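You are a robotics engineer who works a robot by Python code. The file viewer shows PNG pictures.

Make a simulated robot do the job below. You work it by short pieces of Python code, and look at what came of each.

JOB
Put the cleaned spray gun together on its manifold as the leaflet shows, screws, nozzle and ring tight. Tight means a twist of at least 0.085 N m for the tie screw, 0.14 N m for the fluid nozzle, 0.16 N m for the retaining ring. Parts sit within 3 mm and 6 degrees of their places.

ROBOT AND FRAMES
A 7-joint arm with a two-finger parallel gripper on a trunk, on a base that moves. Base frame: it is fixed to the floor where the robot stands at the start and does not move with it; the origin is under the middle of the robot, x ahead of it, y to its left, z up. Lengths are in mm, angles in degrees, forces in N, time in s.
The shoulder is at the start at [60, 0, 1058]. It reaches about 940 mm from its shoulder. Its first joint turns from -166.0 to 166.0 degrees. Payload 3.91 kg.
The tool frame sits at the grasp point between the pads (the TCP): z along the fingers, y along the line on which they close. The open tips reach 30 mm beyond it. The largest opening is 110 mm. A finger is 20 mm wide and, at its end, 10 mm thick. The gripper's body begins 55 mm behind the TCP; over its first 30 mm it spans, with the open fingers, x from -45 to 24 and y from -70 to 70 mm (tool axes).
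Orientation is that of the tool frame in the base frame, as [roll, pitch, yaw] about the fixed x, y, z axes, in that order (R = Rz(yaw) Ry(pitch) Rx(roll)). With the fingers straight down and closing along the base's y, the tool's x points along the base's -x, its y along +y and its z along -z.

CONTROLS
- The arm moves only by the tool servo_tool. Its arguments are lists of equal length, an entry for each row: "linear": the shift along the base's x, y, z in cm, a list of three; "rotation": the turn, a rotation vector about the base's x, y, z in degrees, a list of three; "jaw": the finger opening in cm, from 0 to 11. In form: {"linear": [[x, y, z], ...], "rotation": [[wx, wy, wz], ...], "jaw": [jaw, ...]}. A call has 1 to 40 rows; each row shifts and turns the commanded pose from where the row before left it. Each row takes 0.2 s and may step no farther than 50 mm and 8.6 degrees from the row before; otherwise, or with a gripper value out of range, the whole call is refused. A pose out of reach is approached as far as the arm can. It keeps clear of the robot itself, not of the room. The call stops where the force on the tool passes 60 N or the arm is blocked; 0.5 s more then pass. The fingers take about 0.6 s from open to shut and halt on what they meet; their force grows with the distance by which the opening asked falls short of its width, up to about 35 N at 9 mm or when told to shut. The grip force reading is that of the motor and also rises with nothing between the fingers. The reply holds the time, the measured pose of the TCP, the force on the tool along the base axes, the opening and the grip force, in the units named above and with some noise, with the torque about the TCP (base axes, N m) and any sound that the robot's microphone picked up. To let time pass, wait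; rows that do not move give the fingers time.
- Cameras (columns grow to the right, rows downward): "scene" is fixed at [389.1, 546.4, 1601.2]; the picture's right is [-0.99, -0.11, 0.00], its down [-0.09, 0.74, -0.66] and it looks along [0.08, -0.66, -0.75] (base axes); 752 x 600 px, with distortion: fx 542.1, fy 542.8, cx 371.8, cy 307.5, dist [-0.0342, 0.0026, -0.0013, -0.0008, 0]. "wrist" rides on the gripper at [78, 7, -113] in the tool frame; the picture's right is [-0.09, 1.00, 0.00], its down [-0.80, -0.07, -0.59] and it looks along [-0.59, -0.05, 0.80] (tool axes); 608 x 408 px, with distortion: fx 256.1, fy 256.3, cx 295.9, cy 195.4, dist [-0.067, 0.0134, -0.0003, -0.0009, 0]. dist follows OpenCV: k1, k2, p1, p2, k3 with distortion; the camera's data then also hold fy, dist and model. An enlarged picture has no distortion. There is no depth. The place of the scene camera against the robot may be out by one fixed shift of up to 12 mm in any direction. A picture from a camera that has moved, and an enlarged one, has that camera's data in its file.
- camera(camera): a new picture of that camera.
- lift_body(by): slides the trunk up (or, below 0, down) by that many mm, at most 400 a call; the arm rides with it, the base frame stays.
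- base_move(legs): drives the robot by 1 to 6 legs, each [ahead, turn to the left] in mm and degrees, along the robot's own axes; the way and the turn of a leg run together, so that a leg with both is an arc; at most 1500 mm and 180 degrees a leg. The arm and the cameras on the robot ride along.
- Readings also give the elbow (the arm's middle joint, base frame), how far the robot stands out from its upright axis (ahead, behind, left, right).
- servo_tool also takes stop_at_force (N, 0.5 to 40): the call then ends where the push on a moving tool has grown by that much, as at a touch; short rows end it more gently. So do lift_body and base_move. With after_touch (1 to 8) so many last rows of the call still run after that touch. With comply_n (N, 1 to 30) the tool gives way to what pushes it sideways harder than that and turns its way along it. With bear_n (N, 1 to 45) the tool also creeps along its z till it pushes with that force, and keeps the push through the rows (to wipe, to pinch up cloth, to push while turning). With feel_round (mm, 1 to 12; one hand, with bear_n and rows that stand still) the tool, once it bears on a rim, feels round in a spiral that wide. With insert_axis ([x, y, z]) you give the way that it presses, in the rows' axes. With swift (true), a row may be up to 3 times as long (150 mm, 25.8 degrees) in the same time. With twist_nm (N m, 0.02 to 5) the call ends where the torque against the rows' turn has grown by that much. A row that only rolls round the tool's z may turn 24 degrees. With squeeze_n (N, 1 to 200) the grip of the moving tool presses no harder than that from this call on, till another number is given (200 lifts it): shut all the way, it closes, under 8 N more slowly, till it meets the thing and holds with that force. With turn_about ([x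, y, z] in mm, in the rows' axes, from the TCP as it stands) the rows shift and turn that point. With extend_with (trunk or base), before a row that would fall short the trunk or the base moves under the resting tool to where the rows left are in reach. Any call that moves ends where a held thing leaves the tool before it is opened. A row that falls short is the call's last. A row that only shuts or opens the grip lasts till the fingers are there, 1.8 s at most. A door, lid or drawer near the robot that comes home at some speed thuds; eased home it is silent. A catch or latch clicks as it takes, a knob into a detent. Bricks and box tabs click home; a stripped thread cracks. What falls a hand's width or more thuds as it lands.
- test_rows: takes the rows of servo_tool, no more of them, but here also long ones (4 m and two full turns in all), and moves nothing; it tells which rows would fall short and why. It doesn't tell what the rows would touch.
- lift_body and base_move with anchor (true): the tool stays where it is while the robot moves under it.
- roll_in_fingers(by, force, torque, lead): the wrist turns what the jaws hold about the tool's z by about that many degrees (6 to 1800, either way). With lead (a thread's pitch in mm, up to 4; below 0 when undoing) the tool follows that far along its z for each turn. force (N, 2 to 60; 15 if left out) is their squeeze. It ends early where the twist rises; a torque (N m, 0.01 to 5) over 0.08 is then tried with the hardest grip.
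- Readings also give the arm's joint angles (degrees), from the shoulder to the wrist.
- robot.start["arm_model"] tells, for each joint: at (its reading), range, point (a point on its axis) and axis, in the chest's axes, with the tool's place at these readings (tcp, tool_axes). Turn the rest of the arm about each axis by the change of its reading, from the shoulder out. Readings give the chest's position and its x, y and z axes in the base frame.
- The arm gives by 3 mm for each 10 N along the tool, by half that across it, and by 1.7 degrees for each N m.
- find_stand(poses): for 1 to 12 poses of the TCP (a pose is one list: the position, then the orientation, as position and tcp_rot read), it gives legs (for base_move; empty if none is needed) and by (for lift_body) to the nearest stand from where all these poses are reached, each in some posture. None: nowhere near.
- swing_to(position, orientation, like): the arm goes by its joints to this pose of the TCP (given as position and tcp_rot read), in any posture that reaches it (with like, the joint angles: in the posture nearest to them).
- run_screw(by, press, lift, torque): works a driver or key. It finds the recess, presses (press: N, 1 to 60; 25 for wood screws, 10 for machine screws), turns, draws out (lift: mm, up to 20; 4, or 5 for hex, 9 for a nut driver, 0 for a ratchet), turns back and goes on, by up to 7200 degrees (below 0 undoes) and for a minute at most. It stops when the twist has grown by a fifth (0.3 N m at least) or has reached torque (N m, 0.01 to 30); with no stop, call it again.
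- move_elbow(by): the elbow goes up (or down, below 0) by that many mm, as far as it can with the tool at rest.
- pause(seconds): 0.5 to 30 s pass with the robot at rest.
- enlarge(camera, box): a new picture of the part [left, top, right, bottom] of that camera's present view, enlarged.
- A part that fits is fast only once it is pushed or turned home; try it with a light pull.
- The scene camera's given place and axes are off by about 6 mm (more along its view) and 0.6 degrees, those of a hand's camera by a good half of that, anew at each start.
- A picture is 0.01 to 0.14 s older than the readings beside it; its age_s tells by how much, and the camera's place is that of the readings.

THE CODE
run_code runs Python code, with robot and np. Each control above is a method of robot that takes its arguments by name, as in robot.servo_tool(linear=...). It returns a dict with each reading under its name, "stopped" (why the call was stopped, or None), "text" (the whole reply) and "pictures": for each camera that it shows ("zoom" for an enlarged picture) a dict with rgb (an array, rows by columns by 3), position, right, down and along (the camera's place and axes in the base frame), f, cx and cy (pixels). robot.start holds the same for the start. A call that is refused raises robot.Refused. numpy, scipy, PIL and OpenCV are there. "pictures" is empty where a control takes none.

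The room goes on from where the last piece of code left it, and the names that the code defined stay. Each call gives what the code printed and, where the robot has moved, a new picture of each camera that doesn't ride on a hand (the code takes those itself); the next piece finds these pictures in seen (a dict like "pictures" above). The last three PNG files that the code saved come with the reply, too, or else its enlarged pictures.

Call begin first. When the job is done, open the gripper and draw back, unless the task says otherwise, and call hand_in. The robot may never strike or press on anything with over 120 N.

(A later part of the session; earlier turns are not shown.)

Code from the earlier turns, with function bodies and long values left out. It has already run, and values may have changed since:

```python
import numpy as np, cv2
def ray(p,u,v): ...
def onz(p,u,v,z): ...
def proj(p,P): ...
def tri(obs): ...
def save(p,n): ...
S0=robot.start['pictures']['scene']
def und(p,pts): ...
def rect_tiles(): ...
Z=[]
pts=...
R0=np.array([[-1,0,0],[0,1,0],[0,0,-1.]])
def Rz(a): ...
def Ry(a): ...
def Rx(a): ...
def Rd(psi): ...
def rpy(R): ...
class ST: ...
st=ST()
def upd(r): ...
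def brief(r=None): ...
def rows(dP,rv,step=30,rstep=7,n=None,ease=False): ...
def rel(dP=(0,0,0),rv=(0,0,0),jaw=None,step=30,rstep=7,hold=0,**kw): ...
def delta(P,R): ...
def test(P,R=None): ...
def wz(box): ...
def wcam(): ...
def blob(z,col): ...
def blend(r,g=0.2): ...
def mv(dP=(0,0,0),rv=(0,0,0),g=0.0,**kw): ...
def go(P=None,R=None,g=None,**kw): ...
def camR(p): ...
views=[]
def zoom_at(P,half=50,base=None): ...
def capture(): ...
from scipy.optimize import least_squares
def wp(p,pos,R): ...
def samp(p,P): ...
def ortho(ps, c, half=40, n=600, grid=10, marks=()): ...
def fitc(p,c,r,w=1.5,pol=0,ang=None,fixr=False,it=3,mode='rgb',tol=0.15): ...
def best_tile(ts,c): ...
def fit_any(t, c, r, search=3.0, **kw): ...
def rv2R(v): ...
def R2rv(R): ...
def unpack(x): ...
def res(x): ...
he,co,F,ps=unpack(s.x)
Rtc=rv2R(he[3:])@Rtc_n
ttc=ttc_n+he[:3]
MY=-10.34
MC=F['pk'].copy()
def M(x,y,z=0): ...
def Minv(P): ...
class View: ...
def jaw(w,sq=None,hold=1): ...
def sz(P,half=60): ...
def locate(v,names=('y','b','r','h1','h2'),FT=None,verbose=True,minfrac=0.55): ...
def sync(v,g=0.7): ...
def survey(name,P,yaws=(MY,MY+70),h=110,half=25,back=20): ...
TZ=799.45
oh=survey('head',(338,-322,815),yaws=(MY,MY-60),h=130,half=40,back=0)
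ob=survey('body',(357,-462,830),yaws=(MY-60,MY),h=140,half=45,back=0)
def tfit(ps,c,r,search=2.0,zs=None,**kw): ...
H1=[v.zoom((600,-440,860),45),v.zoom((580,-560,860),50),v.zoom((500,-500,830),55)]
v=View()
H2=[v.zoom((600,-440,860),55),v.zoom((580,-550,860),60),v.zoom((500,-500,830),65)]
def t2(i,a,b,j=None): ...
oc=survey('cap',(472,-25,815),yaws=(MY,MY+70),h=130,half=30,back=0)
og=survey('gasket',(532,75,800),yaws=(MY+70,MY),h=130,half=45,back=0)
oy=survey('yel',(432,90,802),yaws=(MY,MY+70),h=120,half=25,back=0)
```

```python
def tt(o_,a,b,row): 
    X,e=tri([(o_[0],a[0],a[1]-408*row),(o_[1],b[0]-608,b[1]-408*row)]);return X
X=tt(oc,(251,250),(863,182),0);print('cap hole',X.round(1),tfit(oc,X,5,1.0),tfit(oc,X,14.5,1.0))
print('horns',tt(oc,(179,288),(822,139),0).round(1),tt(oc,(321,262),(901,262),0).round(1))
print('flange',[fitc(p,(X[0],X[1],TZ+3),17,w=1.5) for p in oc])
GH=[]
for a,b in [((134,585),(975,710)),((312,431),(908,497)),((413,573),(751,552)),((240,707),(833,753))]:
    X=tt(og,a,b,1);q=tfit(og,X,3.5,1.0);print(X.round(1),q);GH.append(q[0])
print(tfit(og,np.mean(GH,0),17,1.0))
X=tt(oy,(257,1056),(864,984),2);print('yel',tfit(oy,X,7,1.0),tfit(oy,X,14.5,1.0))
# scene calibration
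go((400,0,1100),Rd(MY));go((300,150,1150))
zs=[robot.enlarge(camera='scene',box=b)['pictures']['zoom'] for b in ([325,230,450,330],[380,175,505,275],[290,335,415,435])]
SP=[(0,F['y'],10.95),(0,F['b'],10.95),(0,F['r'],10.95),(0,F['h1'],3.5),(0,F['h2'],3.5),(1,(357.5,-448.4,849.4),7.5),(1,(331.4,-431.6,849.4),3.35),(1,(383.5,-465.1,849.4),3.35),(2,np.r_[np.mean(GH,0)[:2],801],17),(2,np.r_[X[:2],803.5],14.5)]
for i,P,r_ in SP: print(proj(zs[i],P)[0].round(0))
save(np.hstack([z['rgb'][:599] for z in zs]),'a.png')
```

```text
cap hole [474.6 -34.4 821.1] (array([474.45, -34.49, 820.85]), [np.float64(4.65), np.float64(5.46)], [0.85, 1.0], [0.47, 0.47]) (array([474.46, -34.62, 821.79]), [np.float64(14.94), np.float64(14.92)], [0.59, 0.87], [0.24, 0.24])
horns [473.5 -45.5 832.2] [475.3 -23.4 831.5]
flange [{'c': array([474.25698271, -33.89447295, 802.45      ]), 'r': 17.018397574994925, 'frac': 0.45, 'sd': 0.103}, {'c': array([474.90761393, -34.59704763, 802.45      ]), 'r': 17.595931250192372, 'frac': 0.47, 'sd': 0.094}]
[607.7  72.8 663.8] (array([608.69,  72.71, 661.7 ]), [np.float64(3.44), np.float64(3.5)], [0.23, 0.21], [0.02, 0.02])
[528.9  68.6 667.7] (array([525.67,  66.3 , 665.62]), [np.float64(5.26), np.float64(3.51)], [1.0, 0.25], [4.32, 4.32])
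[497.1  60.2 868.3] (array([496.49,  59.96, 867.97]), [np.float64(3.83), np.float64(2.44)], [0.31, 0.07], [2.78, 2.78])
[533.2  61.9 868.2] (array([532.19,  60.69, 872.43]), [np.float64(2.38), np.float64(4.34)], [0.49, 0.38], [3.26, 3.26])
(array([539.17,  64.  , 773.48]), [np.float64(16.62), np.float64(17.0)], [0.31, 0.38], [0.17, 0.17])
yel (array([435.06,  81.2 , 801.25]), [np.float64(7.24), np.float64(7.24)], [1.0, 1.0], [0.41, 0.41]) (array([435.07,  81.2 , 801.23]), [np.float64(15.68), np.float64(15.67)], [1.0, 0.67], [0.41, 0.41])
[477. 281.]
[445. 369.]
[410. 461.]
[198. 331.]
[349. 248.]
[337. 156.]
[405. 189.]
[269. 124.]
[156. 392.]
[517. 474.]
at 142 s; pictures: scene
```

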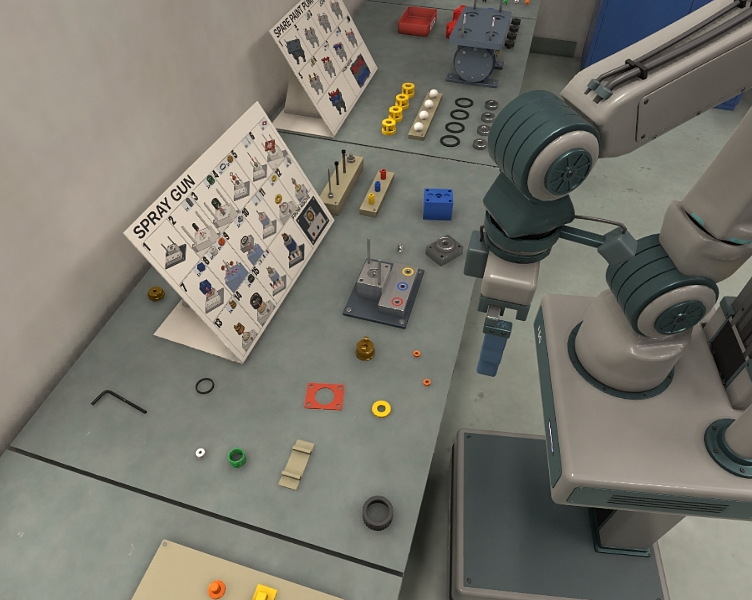

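```python
GH=[]
for b in [(975,710),(908,497),(751,552),(833,753)]:
    X=onz(og[1],b[0]-608,b[1]-408,801);q=tfit(og,X,3.5,2.0);print(q);GH.append(q[0])
print(tfit(og,np.mean(GH,0),17,1.0))
GH=np.array(GH)
cp=[(Z[0],(498,249),F['y']),(Z[0],(466,337),F['b']),(Z[0],(433,429),F['r']),(Z[0],(218,299),F['h1']),(Z[0],(369,216),F['h2']),
(Z[2],(284,92),(383.5,-465.1,849.4)),(Z[2],(417,97),(333.3,-467.7,849.4)),(Z[2],(285,151),(381.7,-429,849.4)),(Z[2],(421,155),(331.4,-431.6,849.4)),
(Z[3],(398,498),(435.06,81.2,803.4)),(Z[1],(142,199),(603.4,-441.9,908.3)),(Z[1],(398,358),(510.3,-450.6,836.5)),(Z[1],(470,211),(492.6,-549.7,836.5)),(Z[1],(232,93),(586,-540.7,890.5))]
RS0=camR(S0);u,_,vt=np.linalg.svd(RS0);RS0=u@vt
def rs(x):
    return np.concatenate([x[:3]/10,x[3:]/0.6]+[(proj(wp(z,S0['position']+x[:3],rv2R(x[3:])@RS0),P)[0]-uv)/1.5 for z,uv,P in cp])
s=least_squares(rs,np.zeros(6));print(s.x.round(2),(s.fun[6:]*1.5).round(1))
SPos=S0['position']+s.x[:3];SR=rv2R(s.x[3:])@RS0
def sfix(p): return wp(p,SPos,SR)
S1=sfix(S0)
def sz(P,half=60):
    u,v=proj(S1,P)[0];d=(np.array(P)-S1['position'])@S1['along'];hw=max(62.7,half*542/d);hh=hw*600/752
    u=np.clip(u,hw,752-hw);v=np.clip(v,hh,600-hh)
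    return sfix(robot.enlarge(camera='scene',box=[float(u-hw),float(v-hh),float(u+hw),float(v+hh)])['pictures']['zoom'])
PT={}
for k,(uv,z) in pts.items(): PT[k]=onz(S1,*uv,z-808+TZ);print(k,PT[k].round(0))
BL=onz(S1,244,364,TZ);BR=np.array([590.3,-393,TZ]);e=(BR-BL)/np.linalg.norm(BR-BL);LT=[]
for uv,B in [((123,233),BL),((259,101),BR)]:
    o,d=ray(S1,*uv);t=((B-o)@e)/(d@e);LT.append(o+t*d);print(o+t*d)
print('pins',tri([(sfix(Z[0]),262,47),(views[1]['tiles'][3],*proj(views[1]['tiles'][3],M(18,-25,65))[0])]))
for uv,xy in [((262,47),(18,-25)),((329,176),(-18,25)),((294,255),(0,0))]:
    o,d=ray(sfix(Z[0]),*uv);P=M(*xy);t=((P-o)[:2]@d[:2])/(d[:2]@d[:2]);print(Minv(o+t*d))
zp=sz(PT['piston']);save(zp,'a.png')
```

```text
(array([557.03,  83.6 , 800.74]), [np.float64(3.37), np.float64(3.36)], [1.0, 1.0], [0.2, 0.2])
(array([506.88,  81.09, 801.14]), [np.float64(3.36), np.float64(3.37)], [1.0, 1.0], [0.26, 0.26])
(array([508.7 ,  45.06, 800.89]), [np.float64(3.38), np.float64(3.36)], [0.96, 1.0], [0.33, 0.33])
(array([558.92,  47.53, 800.44]), [np.float64(3.38), np.float64(3.36)], [1.0, 1.0], [0.26, 0.26])
(array([532.87,  64.33, 800.79]), [np.float64(16.98), np.float64(16.92)], [1.0, 1.0], [0.26, 0.26])
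[ 7.42  3.67  2.77  0.56 -0.11 -0.23] [-0.6 -0.6 -0.1 -0.8 -0.1 -0.6  2.2  0.5  0.8  0.7  0.7 -0.3  0.5 -0.9
  0.4  0.1  0.1  0.7 -1.6  0.   0.3 -0.3  0.1  1.8 -1.   0.1 -1.8 -0.4]
manifold [ 478. -198.  841.]
spring [ 432. -310.  809.]
head [ 340. -322.  821.]
body [ 359. -460.  841.]
cap [476. -34. 819.]
o1 [381. -40. 803.]
o2 [360.  20. 803.]
yel [435.  81. 803.]
gasket [534.  65. 799.]
green [652. 198. 814.]
white [714. 193. 805.]
oring [745.  70. 801.]
piston [ 908. -131.  811.]
ring [422. 258. 815.]
keybend [913.  99. 801.]
keyend [829. 131. 801.]
keyshort [926. 127. 801.]
rest [557. 195. 799.]
needle [ 603. -440.  834.]
s1 [ 594. -493.  829.]
s2 [ 586. -542.  829.]
nozzle [ 576. -587.  834.]
fy [ 510. -451.  824.]
fb [ 501. -498.  824.]
fr [ 492. -547.  824.]
leafBL [690.  15. 799.]
leafBR [ 586. -402.  799.]
leafback [881. -33. 799.]
edge1 [376. 319. 799.]
edge2 [ 200. -645.  799.]
wall1 [1031.  223.  799.]
wall2 [ 953. -203.  799.]
[ 837.92426567  -21.14136758 1066.06153577]
[ 730.34935391 -427.30863938 1065.97366084]
pins (array([ 489.24997885, -218.06768511,  914.08407623]), [0.26, 0.26])
[ 18.54311233 -24.83149555  65.21600369]
[-17.88731343  25.03153322  64.82216561]
[0.59029908 0.17471321 1.2224216 ]
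at 142 s; pictures: a.png
```

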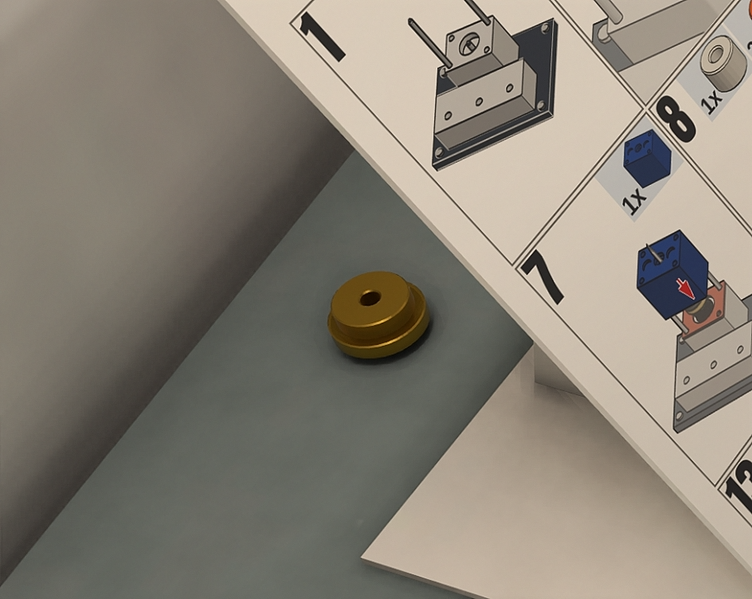

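```python
def bacam(i,t):
    v=views[i];q=ps[i];P=v['P']+q[:3];R=rv2R(q[3:])@v['R'];return wp(t,P+R@ttc,R@Rtc)
def over(p,circles,col=(0,255,0),scale=1):
    im=p['rgb'].copy()
    if scale!=1: im=cv2.resize(im,None,fx=scale,fy=scale,interpolation=cv2.INTER_CUBIC)
    th=np.radians(np.arange(0,360,10))
    for c,r_ in circles:
        uv=(proj(p,np.array(c)+r_*np.stack([np.cos(th),np.sin(th),0*th],1))+.5)*scale-.5
        for q in uv: cv2.circle(im,(int(q[0]*16),int(q[1]*16)),12,col,-1,cv2.LINE_AA,4)
    return im
T=[bacam(i,views[i]['tiles'][3]) for i in (1,3,8,9)]
for z_ in (-5,-6,-7,-8): print(z_,[ (lambda f:None if f is None else (Minv(f['c']).round(2),round(f['r'],2),f['frac']))(fitc(t,M(0,0,z_),13.6,w=0.4)) for t in T[:2]])
print(tfit(T,M(0,0,2),1.7,0.8),tfit(T[1:],M(18,-25,65),1.7,0.8))
save(np.vstack([np.hstack([ortho(t,M(0,0,z_),18,400,5,[(MC[0],MC[1],13.6),(MC[0],MC[1],2.5)]) for t in T[:3]]) for z_ in (-6,2)]),'a.png')
```

```text
-5 [(array([ 0.06, -0.13, -5.  ]), 13.04, 0.53), (array([ 0.15, -0.32, -5.  ]), 13.18, 0.6)]
-6 [(array([ 0.5 , -0.13, -6.  ]), 13.06, 0.53), (array([ 0.29,  0.08, -6.  ]), 13.2, 0.62)]
-7 [(array([ 0.88, -0.12, -7.  ]), 13.13, 0.53), (array([ 0.4,  0.4, -7. ]), 13.26, 0.61)]
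-8 [(array([ 1.25, -0.11, -8.  ]), 13.21, 0.54), (array([ 0.54,  0.78, -8.  ]), 13.29, 0.63)]
(array([ 475.59, -190.  ,  851.23]), [np.float64(2.05), np.float64(1.55), np.float64(1.91), np.float64(1.61)], [0.75, 1.0, 0.8, 0.78], [0.18, 0.1, 0.31, 0.05]) (array([ 488.66, -217.79,  913.08]), [np.float64(1.34), np.float64(1.25), np.float64(1.26)], [0.88, 0.43, 0.82], [0.25, 0.47, 0.3])
at 142 s; pictures: a.png
```

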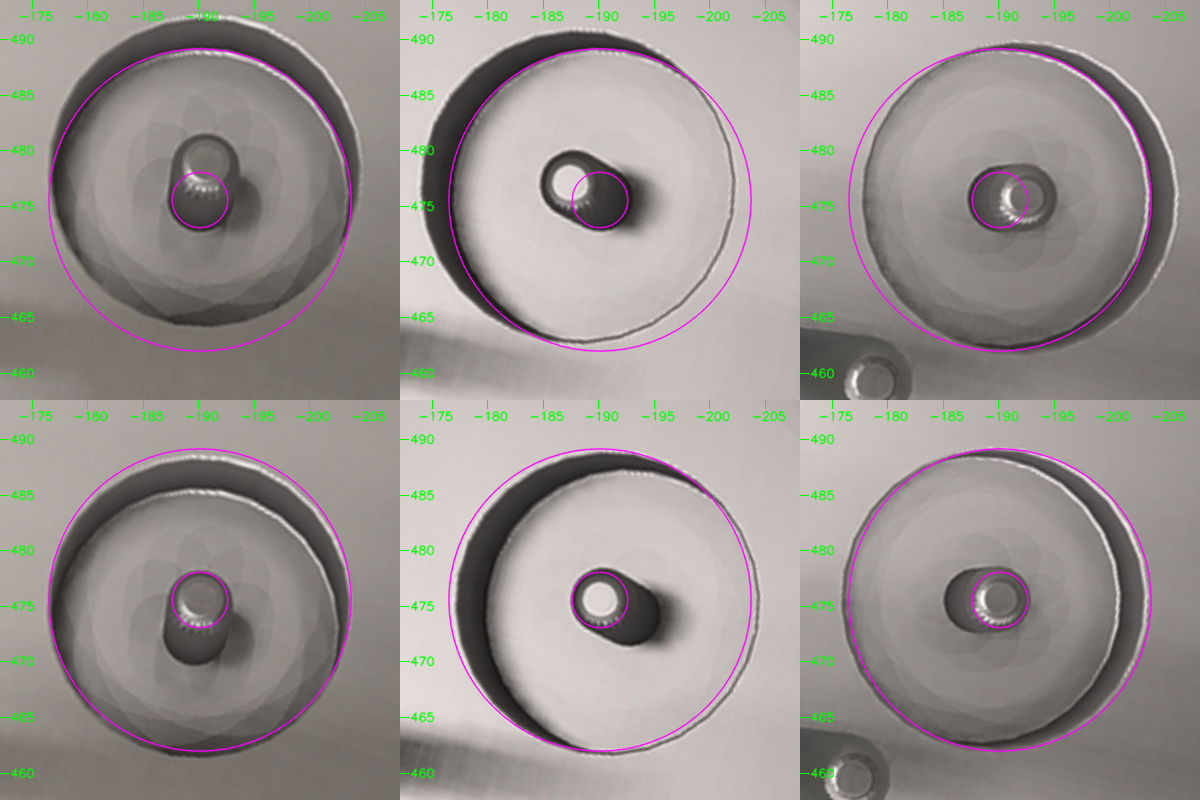

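```python
TIP=30.08
def vhand(v,p): return wp(p,R0@ttc,R0@Rtc)
def H2W(v,h): return v.P+v.R@R0.T@np.array(h,float)
def W2H(v,P): return R0@v.R.T@(np.array(P,float)-v.P)
def zoomH(v,h,half=20): return vhand(v,v.zoom(H2W(v,h),half))
def cat(ims,n=2):
    ims=[(i['rgb'] if isinstance(i,dict) else i) for i in ims]
    h=max(i.shape[0] for i in ims);w_=max(i.shape[1] for i in ims)
    ims=[np.pad(i,((0,h-i.shape[0]),(0,w_-i.shape[1]),(0,0))) for i in ims]
    while len(ims)%n: ims.append(np.zeros_like(ims[0]))
    return np.vstack([np.hstack(ims[i:i+n]) for i in range(0,len(ims),n)])
def fs(f): return None if f is None else f"c={f['c'].round(2)} r={f['r']:.2f} frac={f['frac']} sd={f['sd']}"
SPR=np.array([433.7,-312.4,TZ+17])
go((400,0,1100));go((433,-312,1000),Rd(MY),jaw=26)
go((SPR[0],SPR[1],TZ+TIP+28));v=View();z=v.zoom(SPR,15);f=fit_any(z,SPR,5.6,2);print(fs(f),fs(fit_any(z,SPR,3.6,2)),W2H(v,f['c']).round(2))
save(cat([over(z,[(f['c'],f['r']),((*f['c'][:2],TZ+0.8),f['r'])]),v.b]),'a.png')
```

```text
c=[ 434.89 -313.24  816.45] r=5.62 frac=0.79 sd=0.089 c=[ 432.58 -312.54  816.45] r=3.19 frac=0.58 sd=0.085 [  3.41  -1.14 -41.84]
at 148 s; pictures: scene, a.png
```

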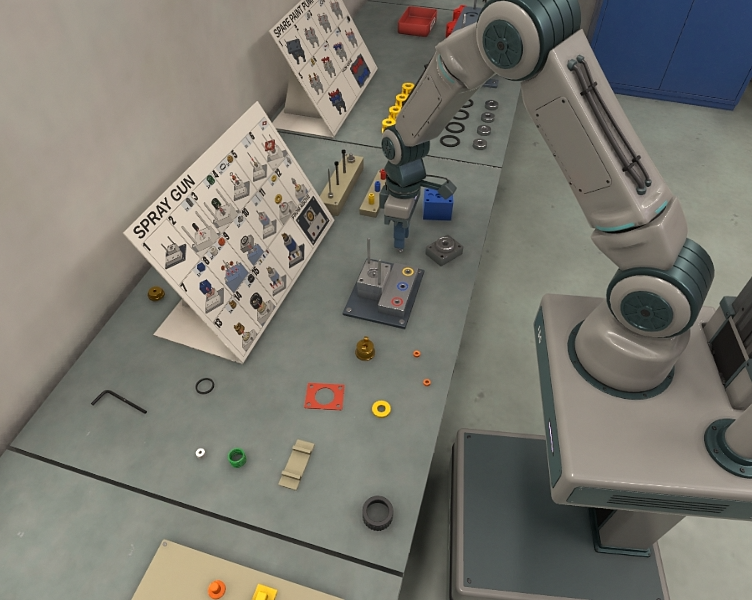

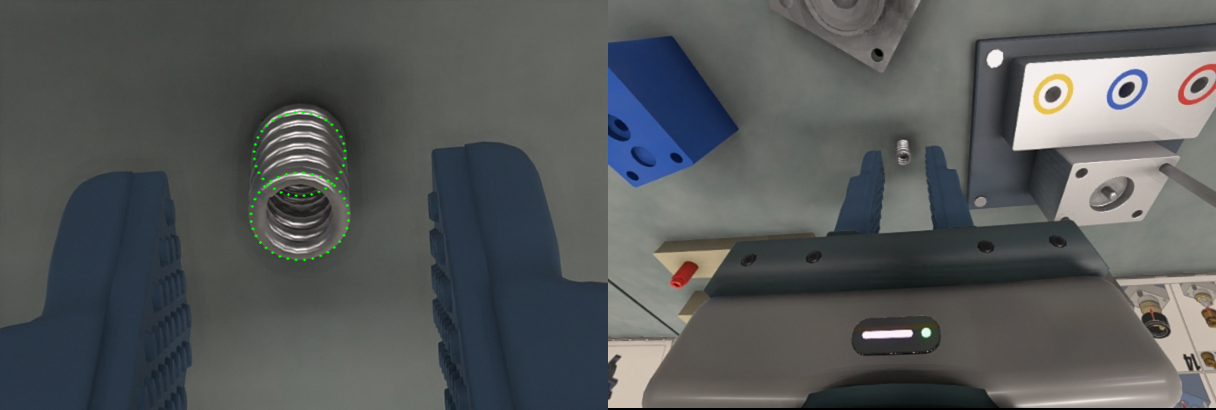

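```python
v=locate(View());sync(v);z=v.zoom(SPR,15)
for h in (18,19,20):
    X=onz(z,*proj(z,f['c'])[0],TZ+h);f2=fit_any(z,X,5.55,1)
    fb=fitc(z,(f2['c'][0],f2['c'][1],TZ+0.9),5.5,w=1.0,ang=np.arange(100,250,2),fixr=True)
    print(h,fs(f2),fs(fb))
```

```text
loc [('y', 1.0, 11.07), ('b', 1.0, 11.07), ('r', 0.73, 11.08), ('h1', 0.94, 3.55), ('h2', 0.98, 3.58)] corr [-0.65  0.06 -0.72 -0.03 -0.1   0.01] cost 1.8 M [ -21.87 -127.52    8.25] tilt [ 0.18  0.06 -0.06]
18 c=[ 433.43 -312.96  817.45] r=5.55 frac=0.78 sd=0.077 c=[ 434.36 -312.6   800.35] r=5.50 frac=0.53 sd=0.142
19 c=[ 432.91 -312.81  818.45] r=5.52 frac=0.78 sd=0.077 c=[ 433.48 -312.86  800.35] r=5.50 frac=0.68 sd=0.109
20 c=[ 432.39 -312.67  819.45] r=5.48 frac=0.78 sd=0.075 c=[ 433.47 -312.84  800.35] r=5.50 frac=0.64 sd=0.1
at 148 s; pictures: 346_zoom.png, 347_zoom.png, 348_zoom.png
```

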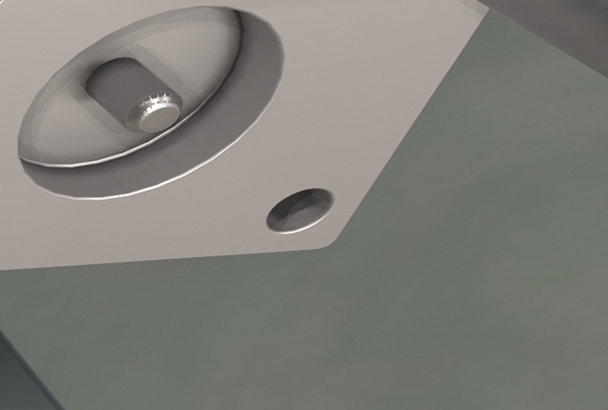

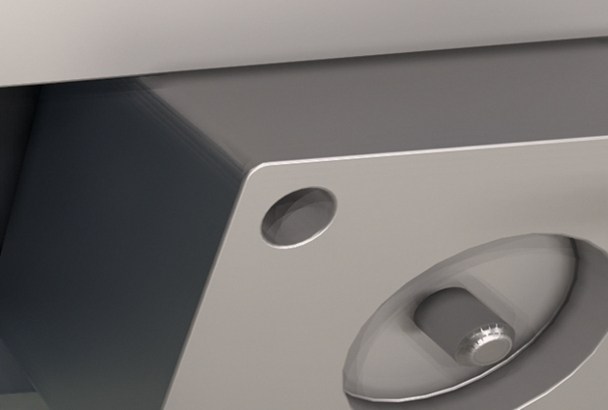

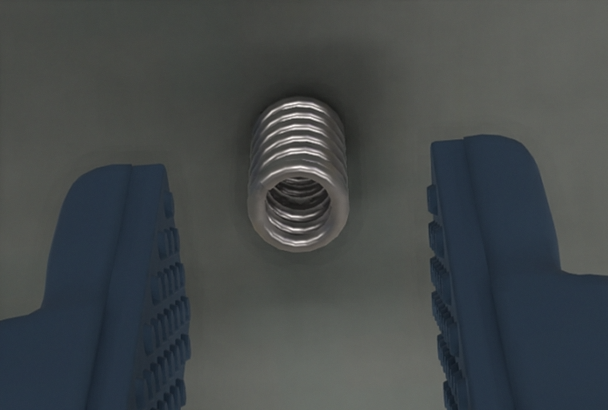

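```python
def servo(P,off=(0,0,0),tol=0.25,ztol=0.5,n=7,loc=None,verbose=True):
    loc=loc or (lambda:locate(View(),verbose=False))
    for i in range(n):
        v=loc();e=np.array(P,float)-H2W(v,off)
        if verbose: print('  err',e.round(2),'n',v.n)
        if (np.linalg.norm(e[:2])<tol and abs(e[2])<ztol) or i==n-1: break
        if abs(e[2])<ztol*0.6: e[2]=0
        mv(e*(1.0 if np.linalg.norm(e)>1 else 0.8),hold=2,step=10)
    st.C=st.C+0.5*(v.P-st.C)
    return v
SPR=np.array([433.45,-312.9,TZ+18])
go((SPR[0],SPR[1],TZ+TIP+8.5),step=8);v=servo((SPR[0],SPR[1],TZ+TIP+8.5),tol=0.4)
hz=W2H(v,SPR)[2];print('top coil in hand z',hz)
jaw(0,sq=10,hold=3);brief()
v=View();z1=zoomH(v,(0,0,hz),15);print(fs(fit_any(z1,(0,0,hz),5.5,2)))
mv((0,0,40),step=10,hold=2);brief()
v=View();z2=zoomH(v,(0,0,hz),15);f=fit_any(z2,(0,0,hz),5.5,2);print(fs(f))
save(cat([z1,over(z2,[(f['c'],f['r']),(f['c']-[0,0,17.1],f['r'])])]),'a.png')
```

```text
err [-0.54  0.32  0.93] n 4
  err [ 0.02  0.56 -0.81] n 4
  err [ 0.14  0.57 -0.64] n 4
  err [0.23 0.21 1.12] n 4
  err [0.16 0.28 0.11] n 4
top coil in hand z -20.46718723968395
t=154.2 P=[433.8, -312.0, 838.8] rot=[179.7, -0.3, 169.6] F=[0.0, -0.15, 0.13] T=[0.01, -0.02, 0.0] w=10.8 g=13.7 J=[30.8, 41.0, -11.8, 108.6, 14.7, 32.2, -41.8]  ["joints allow a turn about the tool's z of: [250.0, -190.0]"]
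c=[  0.31  -0.15 -20.47] r=5.56 frac=0.81 sd=0.067
t=155.5 P=[436.0, -311.9, 879.0] rot=[179.7, -0.3, 169.6] F=[0.0, 0.32, -0.11] T=[0.0, -0.02, -0.01] w=10.8 g=13.6 J=[29.6, 36.4, -13.2, 108.3, 13.1, 37.0, -40.4]  ["joints allow a turn about the tool's z of: [250.0, -190.0]"]
c=[  0.28  -0.16 -20.47] r=5.55 frac=0.62 sd=0.081
at 156 s; pictures: scene, a.png
```

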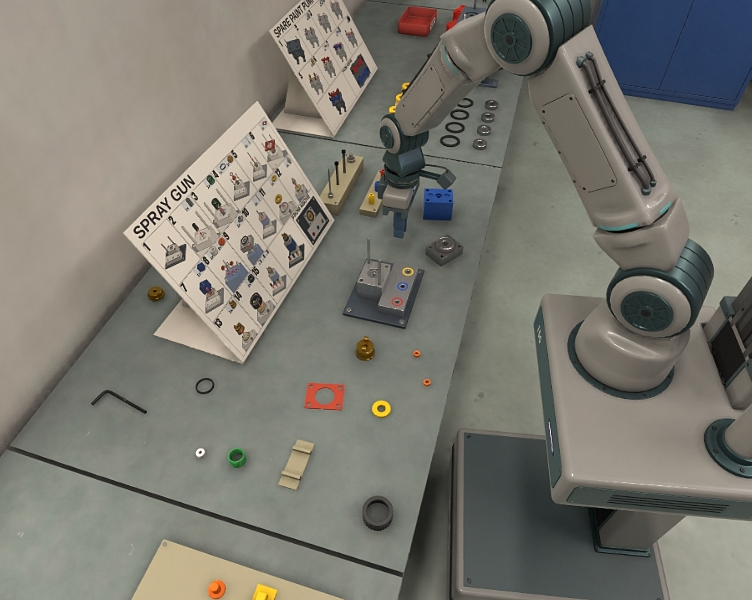

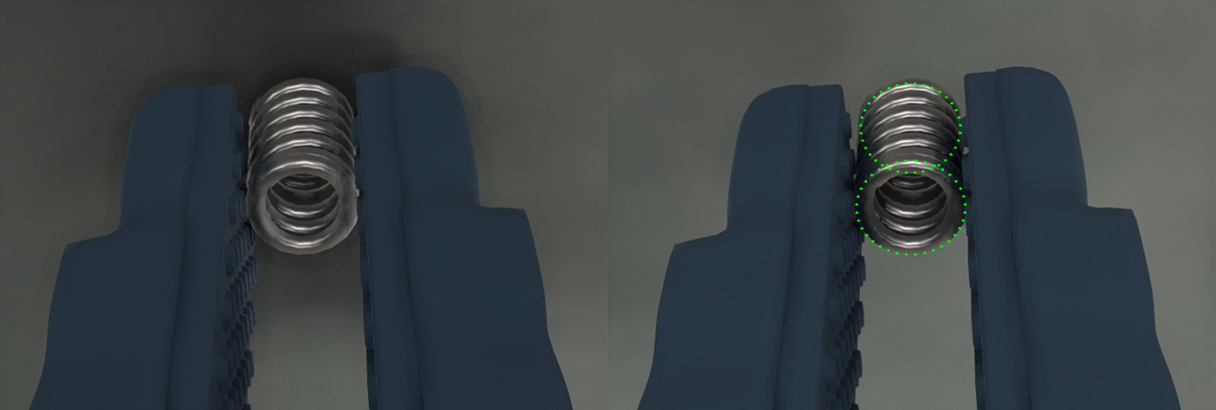

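```python
off=np.array([0.2,-0.15,-38.5])
go((st.C[0],st.C[1],975));go(M(0,0,125));go(M(0,0,38.5+12),step=15)
v=servo(M(0,0,4.5),off,tol=0.25)
z=v.zoom(M(0,0,5),18);print(fs(fit_any(vhand(v,z),(0,0,hz),5.5,2)))
save(cat([z,sz(M(0,0,20))]),'a.png')
```

```text
err [-0.93  1.59 -6.27] n 5
  err [ 0.01  0.63 -0.87] n 5
  err [ 0.88 -0.29 -0.33] n 4
  err [-0.28 -0.44 -0.11] n 5
  err [-0.23 -0.4  -0.19] n 5
  err [ 0.73 -0.31 -0.11] n 4
  err [-0.41 -0.41 -1.09] n 5
c=[ -1.35  -0.12 -20.47] r=5.70 frac=0.61 sd=0.095
at 164 s; pictures: scene, a.png
```

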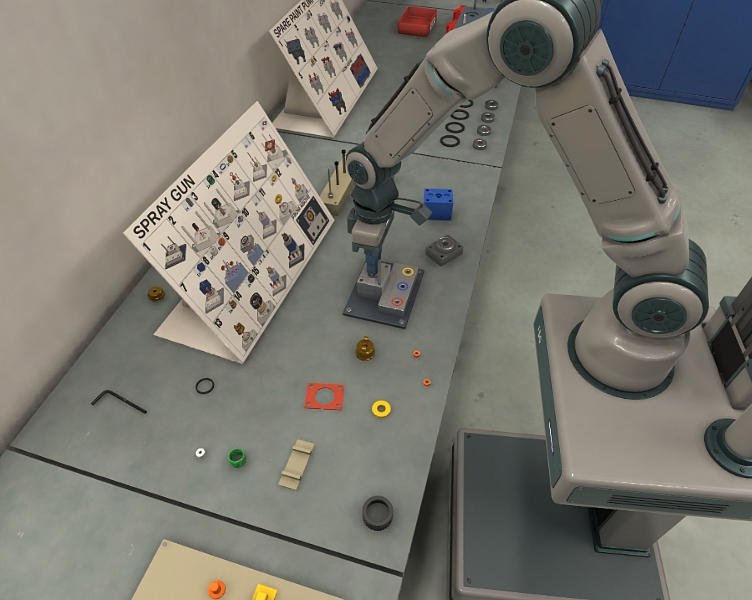

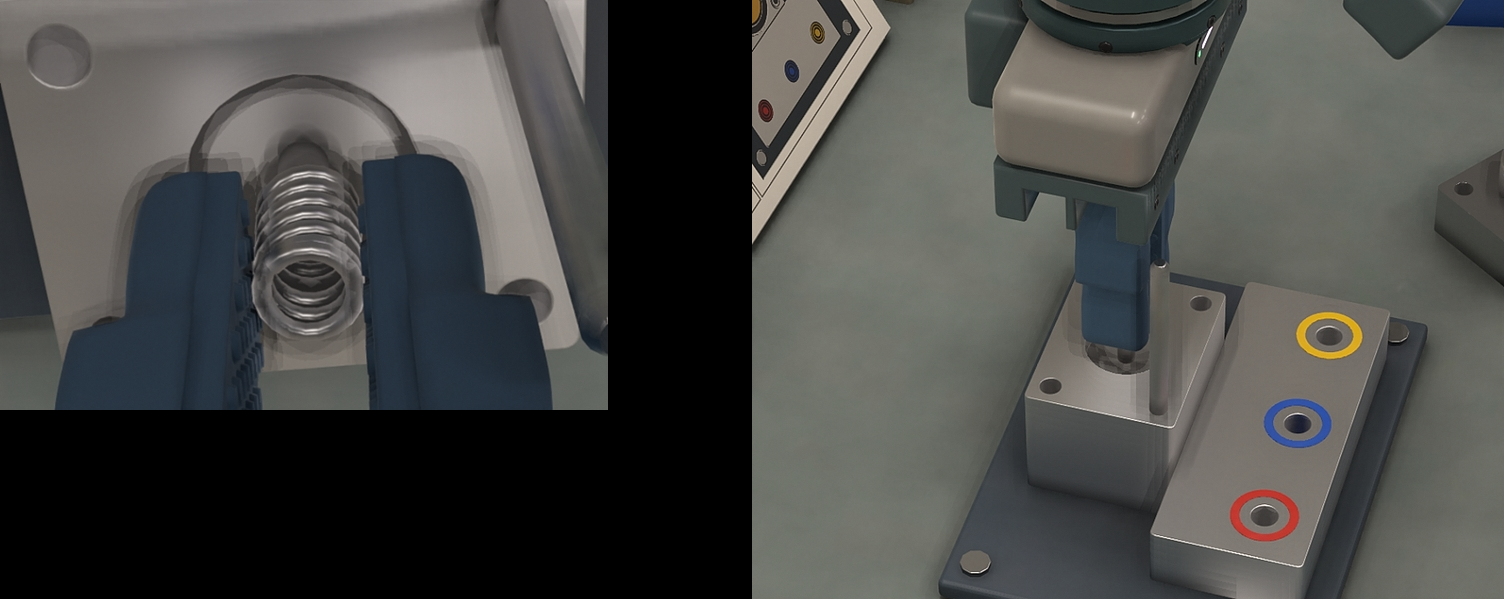

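```python
def errM(off,P):
    v=locate(View(),verbose=False);return v,(H2W(v,off)-P)
for i in range(4):
    mv((0,0,10),step=10);mv((0,0,-10),step=2.5,hold=2);v,e=errM(off,M(0,0,0));print('A',e.round(2))
for i in range(2):
    mv((0,0,24),step=10);mv((0,0,-8),step=2.5,hold=2);v,e=errM(off,M(0,0,0));print('B',e.round(2))
    for j in range(4):
        mv((0,0,-4),step=1,hold=2,stop_at_force=4);v,e=errM(off,M(0,0,0));print('   ',e.round(2))
```

```text
A [-0.64  0.06  4.38]
A [-1.13 -0.11  3.98]
A [-0.38  0.18  3.36]
A [-0.78  1.38  3.21]
B [ 0.36  0.17 19.98]
    [ 0.45 -0.73 16.89]
    [-0.22  0.13 11.62]
    [1.21 0.09 7.79]
    [0.12 1.14 4.16]
B [ 0.02  0.49 19.77]
    [ 0.25 -0.47 16.47]
    [ 0.4  -0.47 12.01]
    [0.42 0.97 8.87]
    [-0.45  0.73  5.16]
at 187 s; pictures: scene, 541_zoom.png, 542_zoom.png, 543_zoom.png
```

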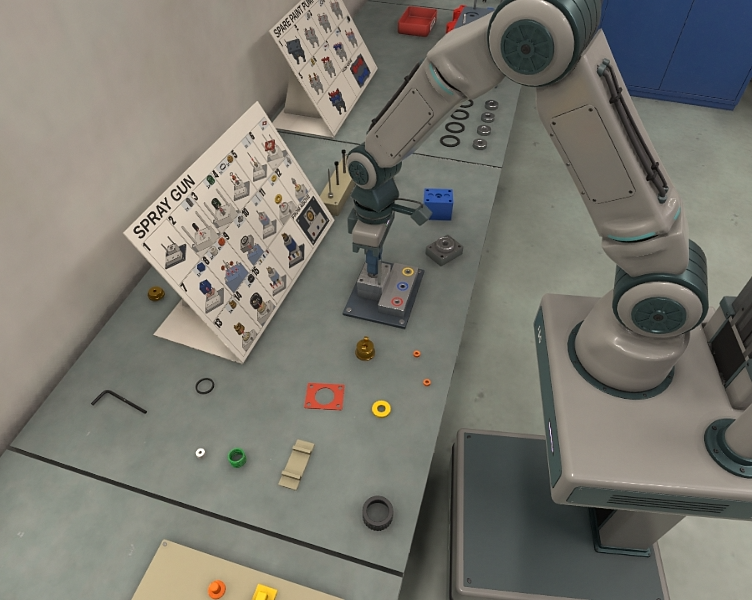

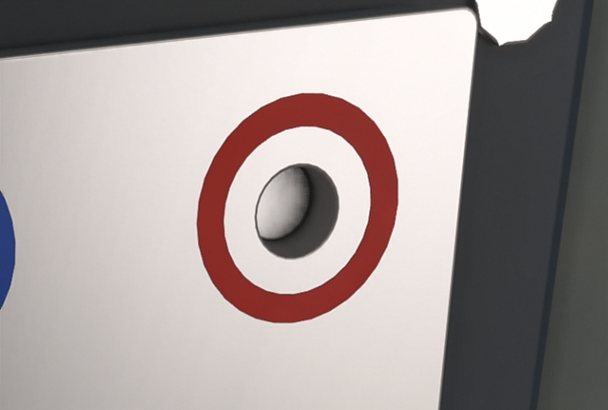

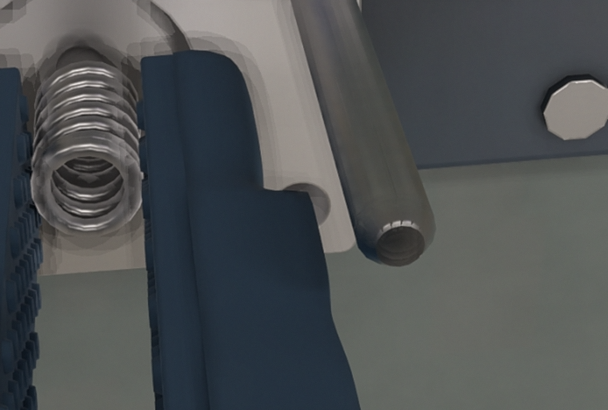

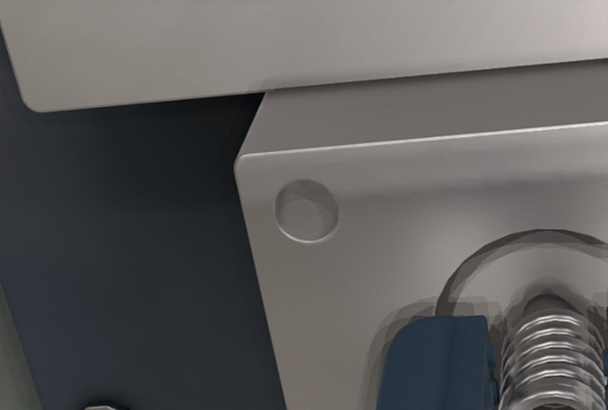

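```python
def loc0(): return locate(View(),verbose=False,minfrac=0.65)
def servo(P,off=(0,0,0),tol=0.25,ztol=0.6,n=12,loc=None,verbose=True):
    loc=loc or loc0;log=[]
    for i in range(n):
        v=loc();e=np.array(P,float)-H2W(v,off);log.append(e.round(2).tolist())
        if (np.linalg.norm(e[:2])<tol and abs(e[2])<ztol) or i==n-1: break
        d=np.where(abs(e)>1.3,e,0.55*e)
        mv(d,hold=2,step=5)
    if verbose: print('servo',log if len(log)<5 else (log[:1]+['..%d..'%len(log)]+log[-2:]),'n',v.n)
    st.C=st.C+0.5*(v.P-st.C)
    return v
def down(d,f=4,step=0.7,**kw):
    r=mv((0,0,-d),step=step,stop_at_force=f,hold=0 if kw.get('after_touch') else 2,**kw)
    print('down',d,'->',r['position'],'F',r.get('mean force',r['force']),'w',r['width'],'STOP '+r['stopped'][:70] if r['stopped'] else '',[l for l in r['text'].split('\n') if 'sound' in l or 'heard' in l])
    return r
def dummy(): save(np.zeros((8,8,3),np.uint8),'a.png')
v=servo(M(0,0,3.0),off,tol=0.3)
r=down(4,3);v,e=errM(off,M(0,0,0));print(e.round(2))
if not r['stopped']:
    r=down(e[2]+6.3,3);v,e=errM(off,M(0,0,0));print(e.round(2))
z=v.zoom(M(0,0,5),18);save(z,'a.png');brief()
```

```text
servo [[0.45, -0.73, -2.16], '..12..', [0.31, -0.1, 0.2], [0.38, -0.12, 0.28]] n 4
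down 4 -> [476.6, -188.9, 888.9] F [0.3, 0.2, 0.0] w 10.8 STOP stopped in row 7: the force on the tool changed by as much as was aske []
[0.03 0.17 0.32]
t=196.9 P=[476.6, -188.9, 888.9] rot=[179.7, -0.3, 169.6] F=[0.3, 0.2, 0.0] T=[0.01, 0.01, 0.02] w=10.8 g=13.3 J=[14.7, 32.1, -12.1, 114.5, 11.6, 34.7, -24.2] STOP:stopped in row 7: the force on the tool changed by as much as was asked; the commanded pose now lies on the row's line, as far along as the tool got ["joints allow a turn about the tool's z of: [240.0, -210.0]", "stopped in row 7: the force on the tool changed by as much as was asked; the commanded pose now lies on the row's line, as far along as the tool got"]
at 197 s; pictures: scene, a.png
```

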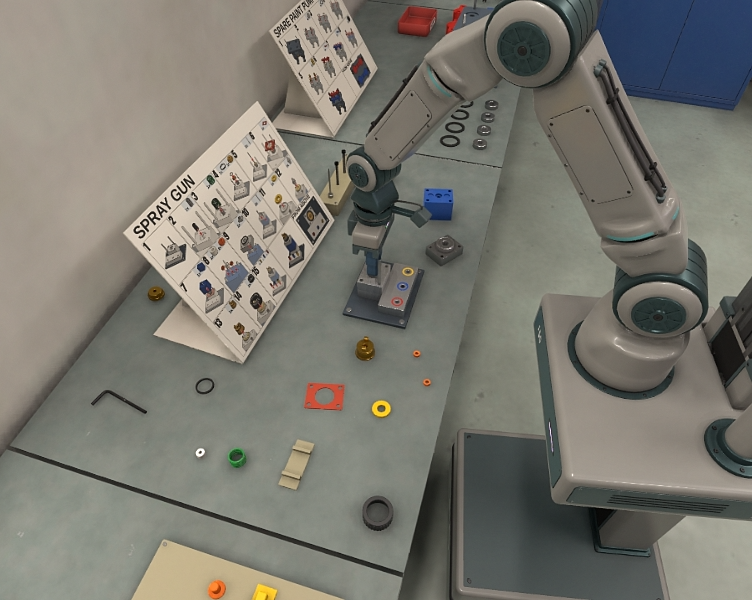

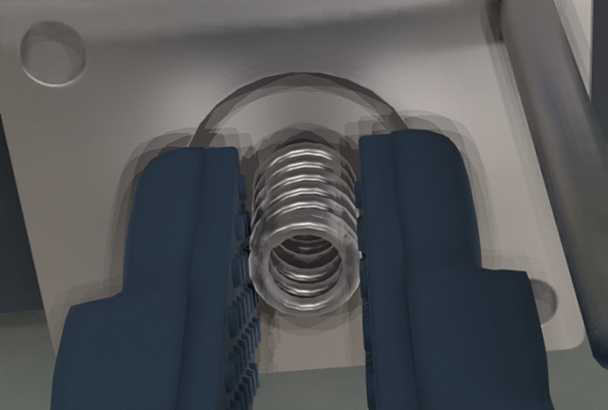

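```python
for i in range(3):
    r=down(min(3,e[2]+6.3),4);v,e=errM(off,M(0,0,0));print(e.round(2))
    if e[2]<-5.3 or r['stopped']: break
z=v.zoom(M(0,0,5),18);save(z,'a.png');print(fs(fit_any(vhand(v,z),(0,0,hz),5.5,1)))
```

```text
down 3 -> [475.6, -190.8, 886.6] F [1.61, -0.62, -0.04] w 10.8  []
[ 0.05  0.18 -1.92]
down 3 -> [475.3, -189.4, 883.7] F [0.19, -0.71, -0.01] w 10.8  []
[ 0.06 -0.04 -4.27]
down 2.026893520780436 -> [475.4, -190.0, 881.4] F [-0.39, 0.04, 2.79] w 10.8  []
[ 0.16 -0.07 -6.45]
c=[  0.3   -0.18 -20.47] r=5.64 frac=0.78 sd=0.079
at 201 s; pictures: scene, a.png
```

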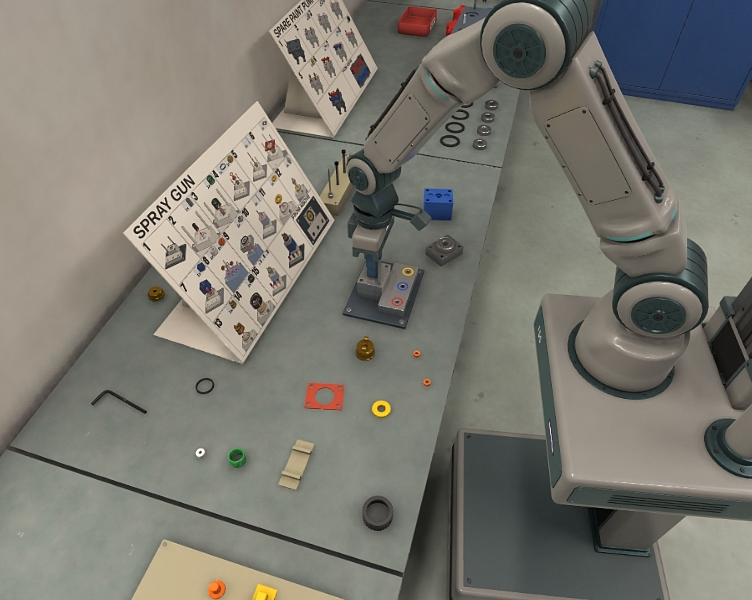

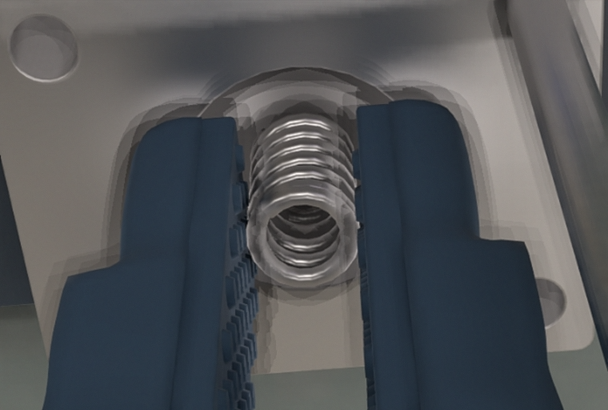

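```python
jaw(20);mv((0,0,20),step=5);go(M(0,0,130));z=sz(M(0,0,10));
for zz in (860,880,900): print(zz,[onz(S1,*q,zz).round(0) for q in [(541,294),(551,494),(700,497)]])
for zz in (150,200,250,300): print(zz,[onz(S1,*q,zz).round(0) for q in [(458,429),(449,598)]])
go((250,-250,1100),Rd(0),jaw=110)
b=View();b1=b.b
go((250,-250,1100),Ry(35)@Rd(0));b2=View()
save(cat([z,b1,b2.b]),'a.png');brief()
```

```text
860 [array([ 160., -158.,  860.]), array([180., 227., 860.]), array([-30., 211., 860.])]
880 [array([ 166., -139.,  880.]), array([186., 235., 880.]), array([-19., 220., 880.])]
900 [array([ 172., -120.,  900.]), array([192., 244., 900.]), array([ -7., 229., 900.])]
150 [array([ 231., -256.,  150.]), array([248., 209., 150.])]
200 [array([ 237., -228.,  200.]), array([253., 221., 200.])]
250 [array([ 242., -200.,  250.]), array([258., 233., 250.])]
300 [array([ 248., -172.,  300.]), array([264., 245., 300.])]
t=208.4 P=[249.8, -250.4, 1101.0] rot=[-179.7, -34.7, 179.6] F=[0.18, 0.01, 0.04] T=[-0.04, 0.02, 0.0] w=109.9 g=0.0 J=[21.2, 7.2, -19.4, 117.0, -19.8, 83.9, -33.7]  ["joints allow a turn about the tool's z of: [210.0, -140.0]"]
at 208 s; pictures: scene, a.png
```

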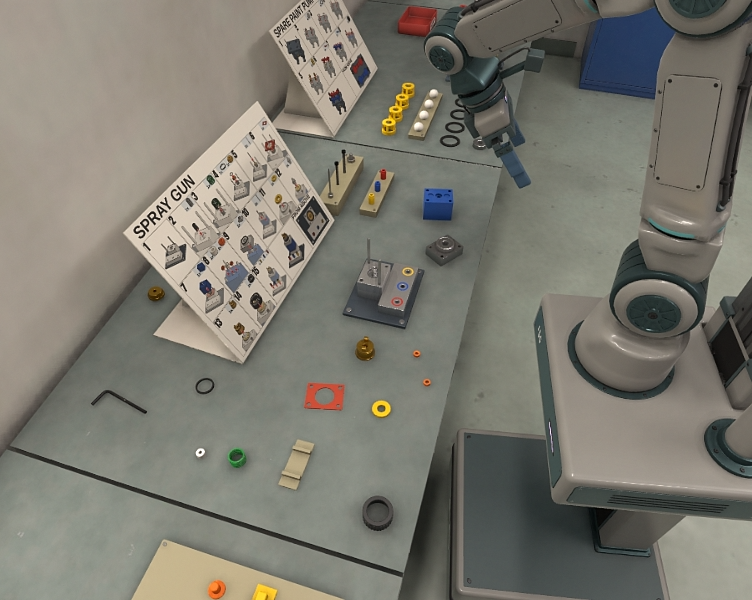

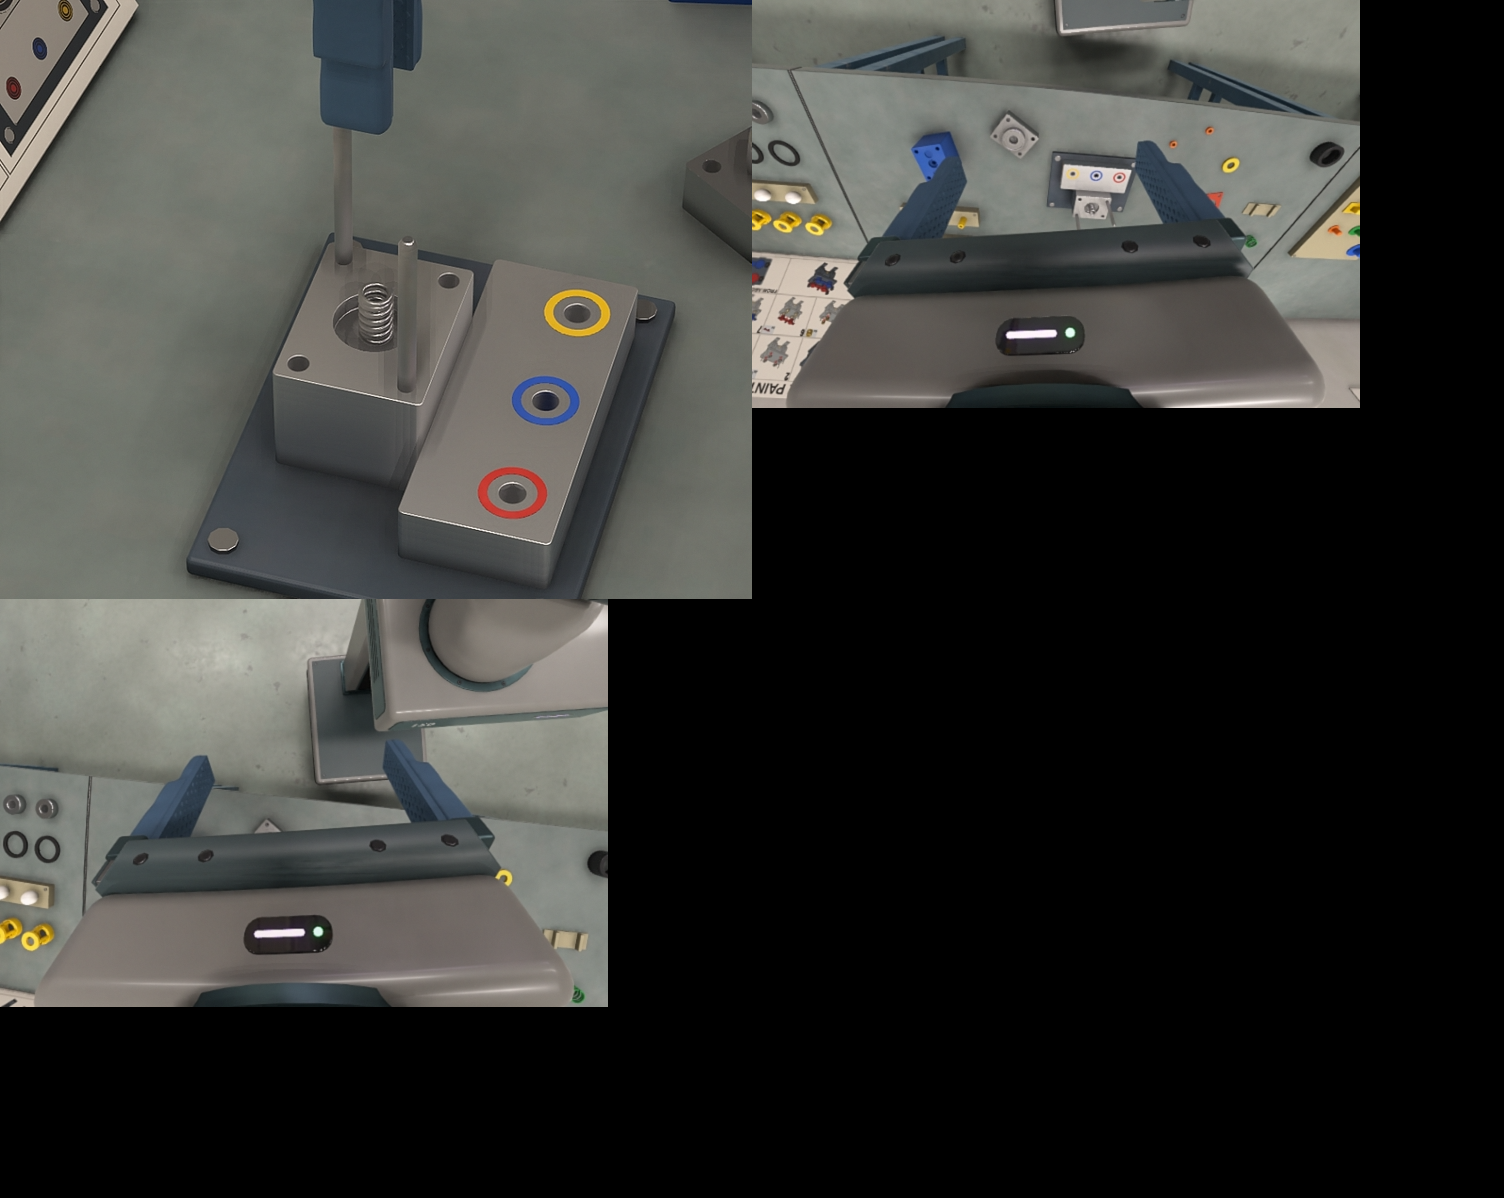

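```python
p1=b.fix(b.b);p2=b2.fix(b2.b)
print('platform top corner',tri([(S1,545,295),(p2,383,115)]))
print('base corner',tri([(S1,458,430),(p2,316,181)]))
print('legs',onz(p1,212,42,0).round(0),onz(p1,420,63,0).round(0))
print('edge',onz(p1,40,68,TZ).round(0),onz(p1,300,90,TZ).round(0),onz(p1,600,121,TZ).round(0))
go((400,-100,1100),Rd(0));brief();print(st.r['chest position'],st.r['trunk travel left (down, up)'],st.r['stands out'])
for P in [(652,198,835),(714,193,830),(745,70,830)]:
    print(P,test(P,Rd(0)))
z=robot.enlarge(camera='scene',box=[440,270,752,600])['pictures']['zoom'];save(z,'a.png')
```

```text
platform top corner (array([ 158.87676864, -134.59592103,  883.51467075]), [1.3, 1.3])
base corner (array([ 232.28927394, -215.59468541,  214.78055433]), [6.18, 6.18])
legs [ 242. -599.    0.] [399. 282.   0.]
edge [ 197. -641.  799.] [ 274. -245.  799.] [362. 281. 799.]
t=210.6 P=[402.9, -101.0, 1101.2] rot=[179.9, 0.0, 179.9] F=[0.13, 0.29, -0.12] T=[0.02, 0.0, 0.01] w=109.9 g=0.2 J=[8.9, -0.9, -7.5, 119.5, 0.0, 61.4, -16.2]  ["joints allow a turn about the tool's z of: [180.0, -150.0]"]
[0.7, 0.7, 1058.1] [-504.0, 106.0] [454.0, 250.0, 258.0, 258.0]
(652, 198, 835) every row is in reach
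(714, 193, 830) every row is in reach
(745, 70, 830) every row is in reach
at 211 s; pictures: scene, a.png
```

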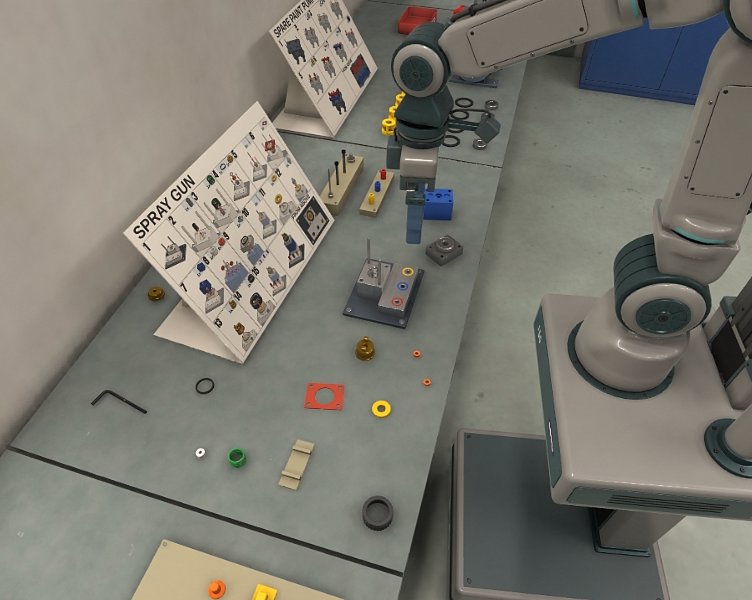

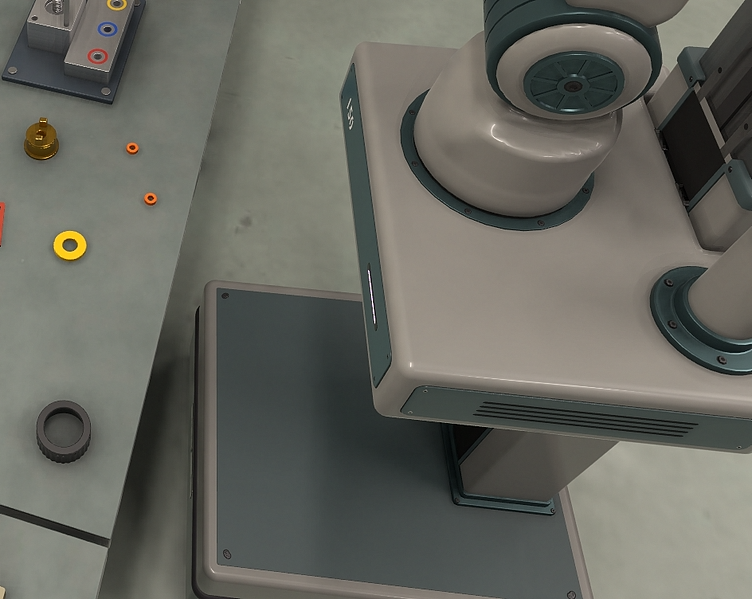

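```python
go((560,150,1000),Rd(0))
og2=survey('green',(652,198,812),yaws=(0,70),h=120,half=22,back=0)
ow=survey('white',(714,193,805),yaws=(70,0),h=110,half=15,back=0)
v=View();zw=[v.zoom((908,-131,810),80),v.zoom((950,60,800),120)]
save(cat(og2+ow+zw),'a.png');brief()
```

```text
t=221.6 P=[713.8, 194.3, 915.5] rot=[-179.8, -0.1, -179.9] F=[0.32, 0.34, 0.07] T=[0.02, 0.03, 0.02] w=109.9 g=0.1 J=[-14.5, 59.2, 4.6, 53.6, -4.4, 67.5, 18.4]  ["joints allow a turn about the tool's z of: [170.0, -210.0]"]
at 222 s; pictures: scene, a.png
```

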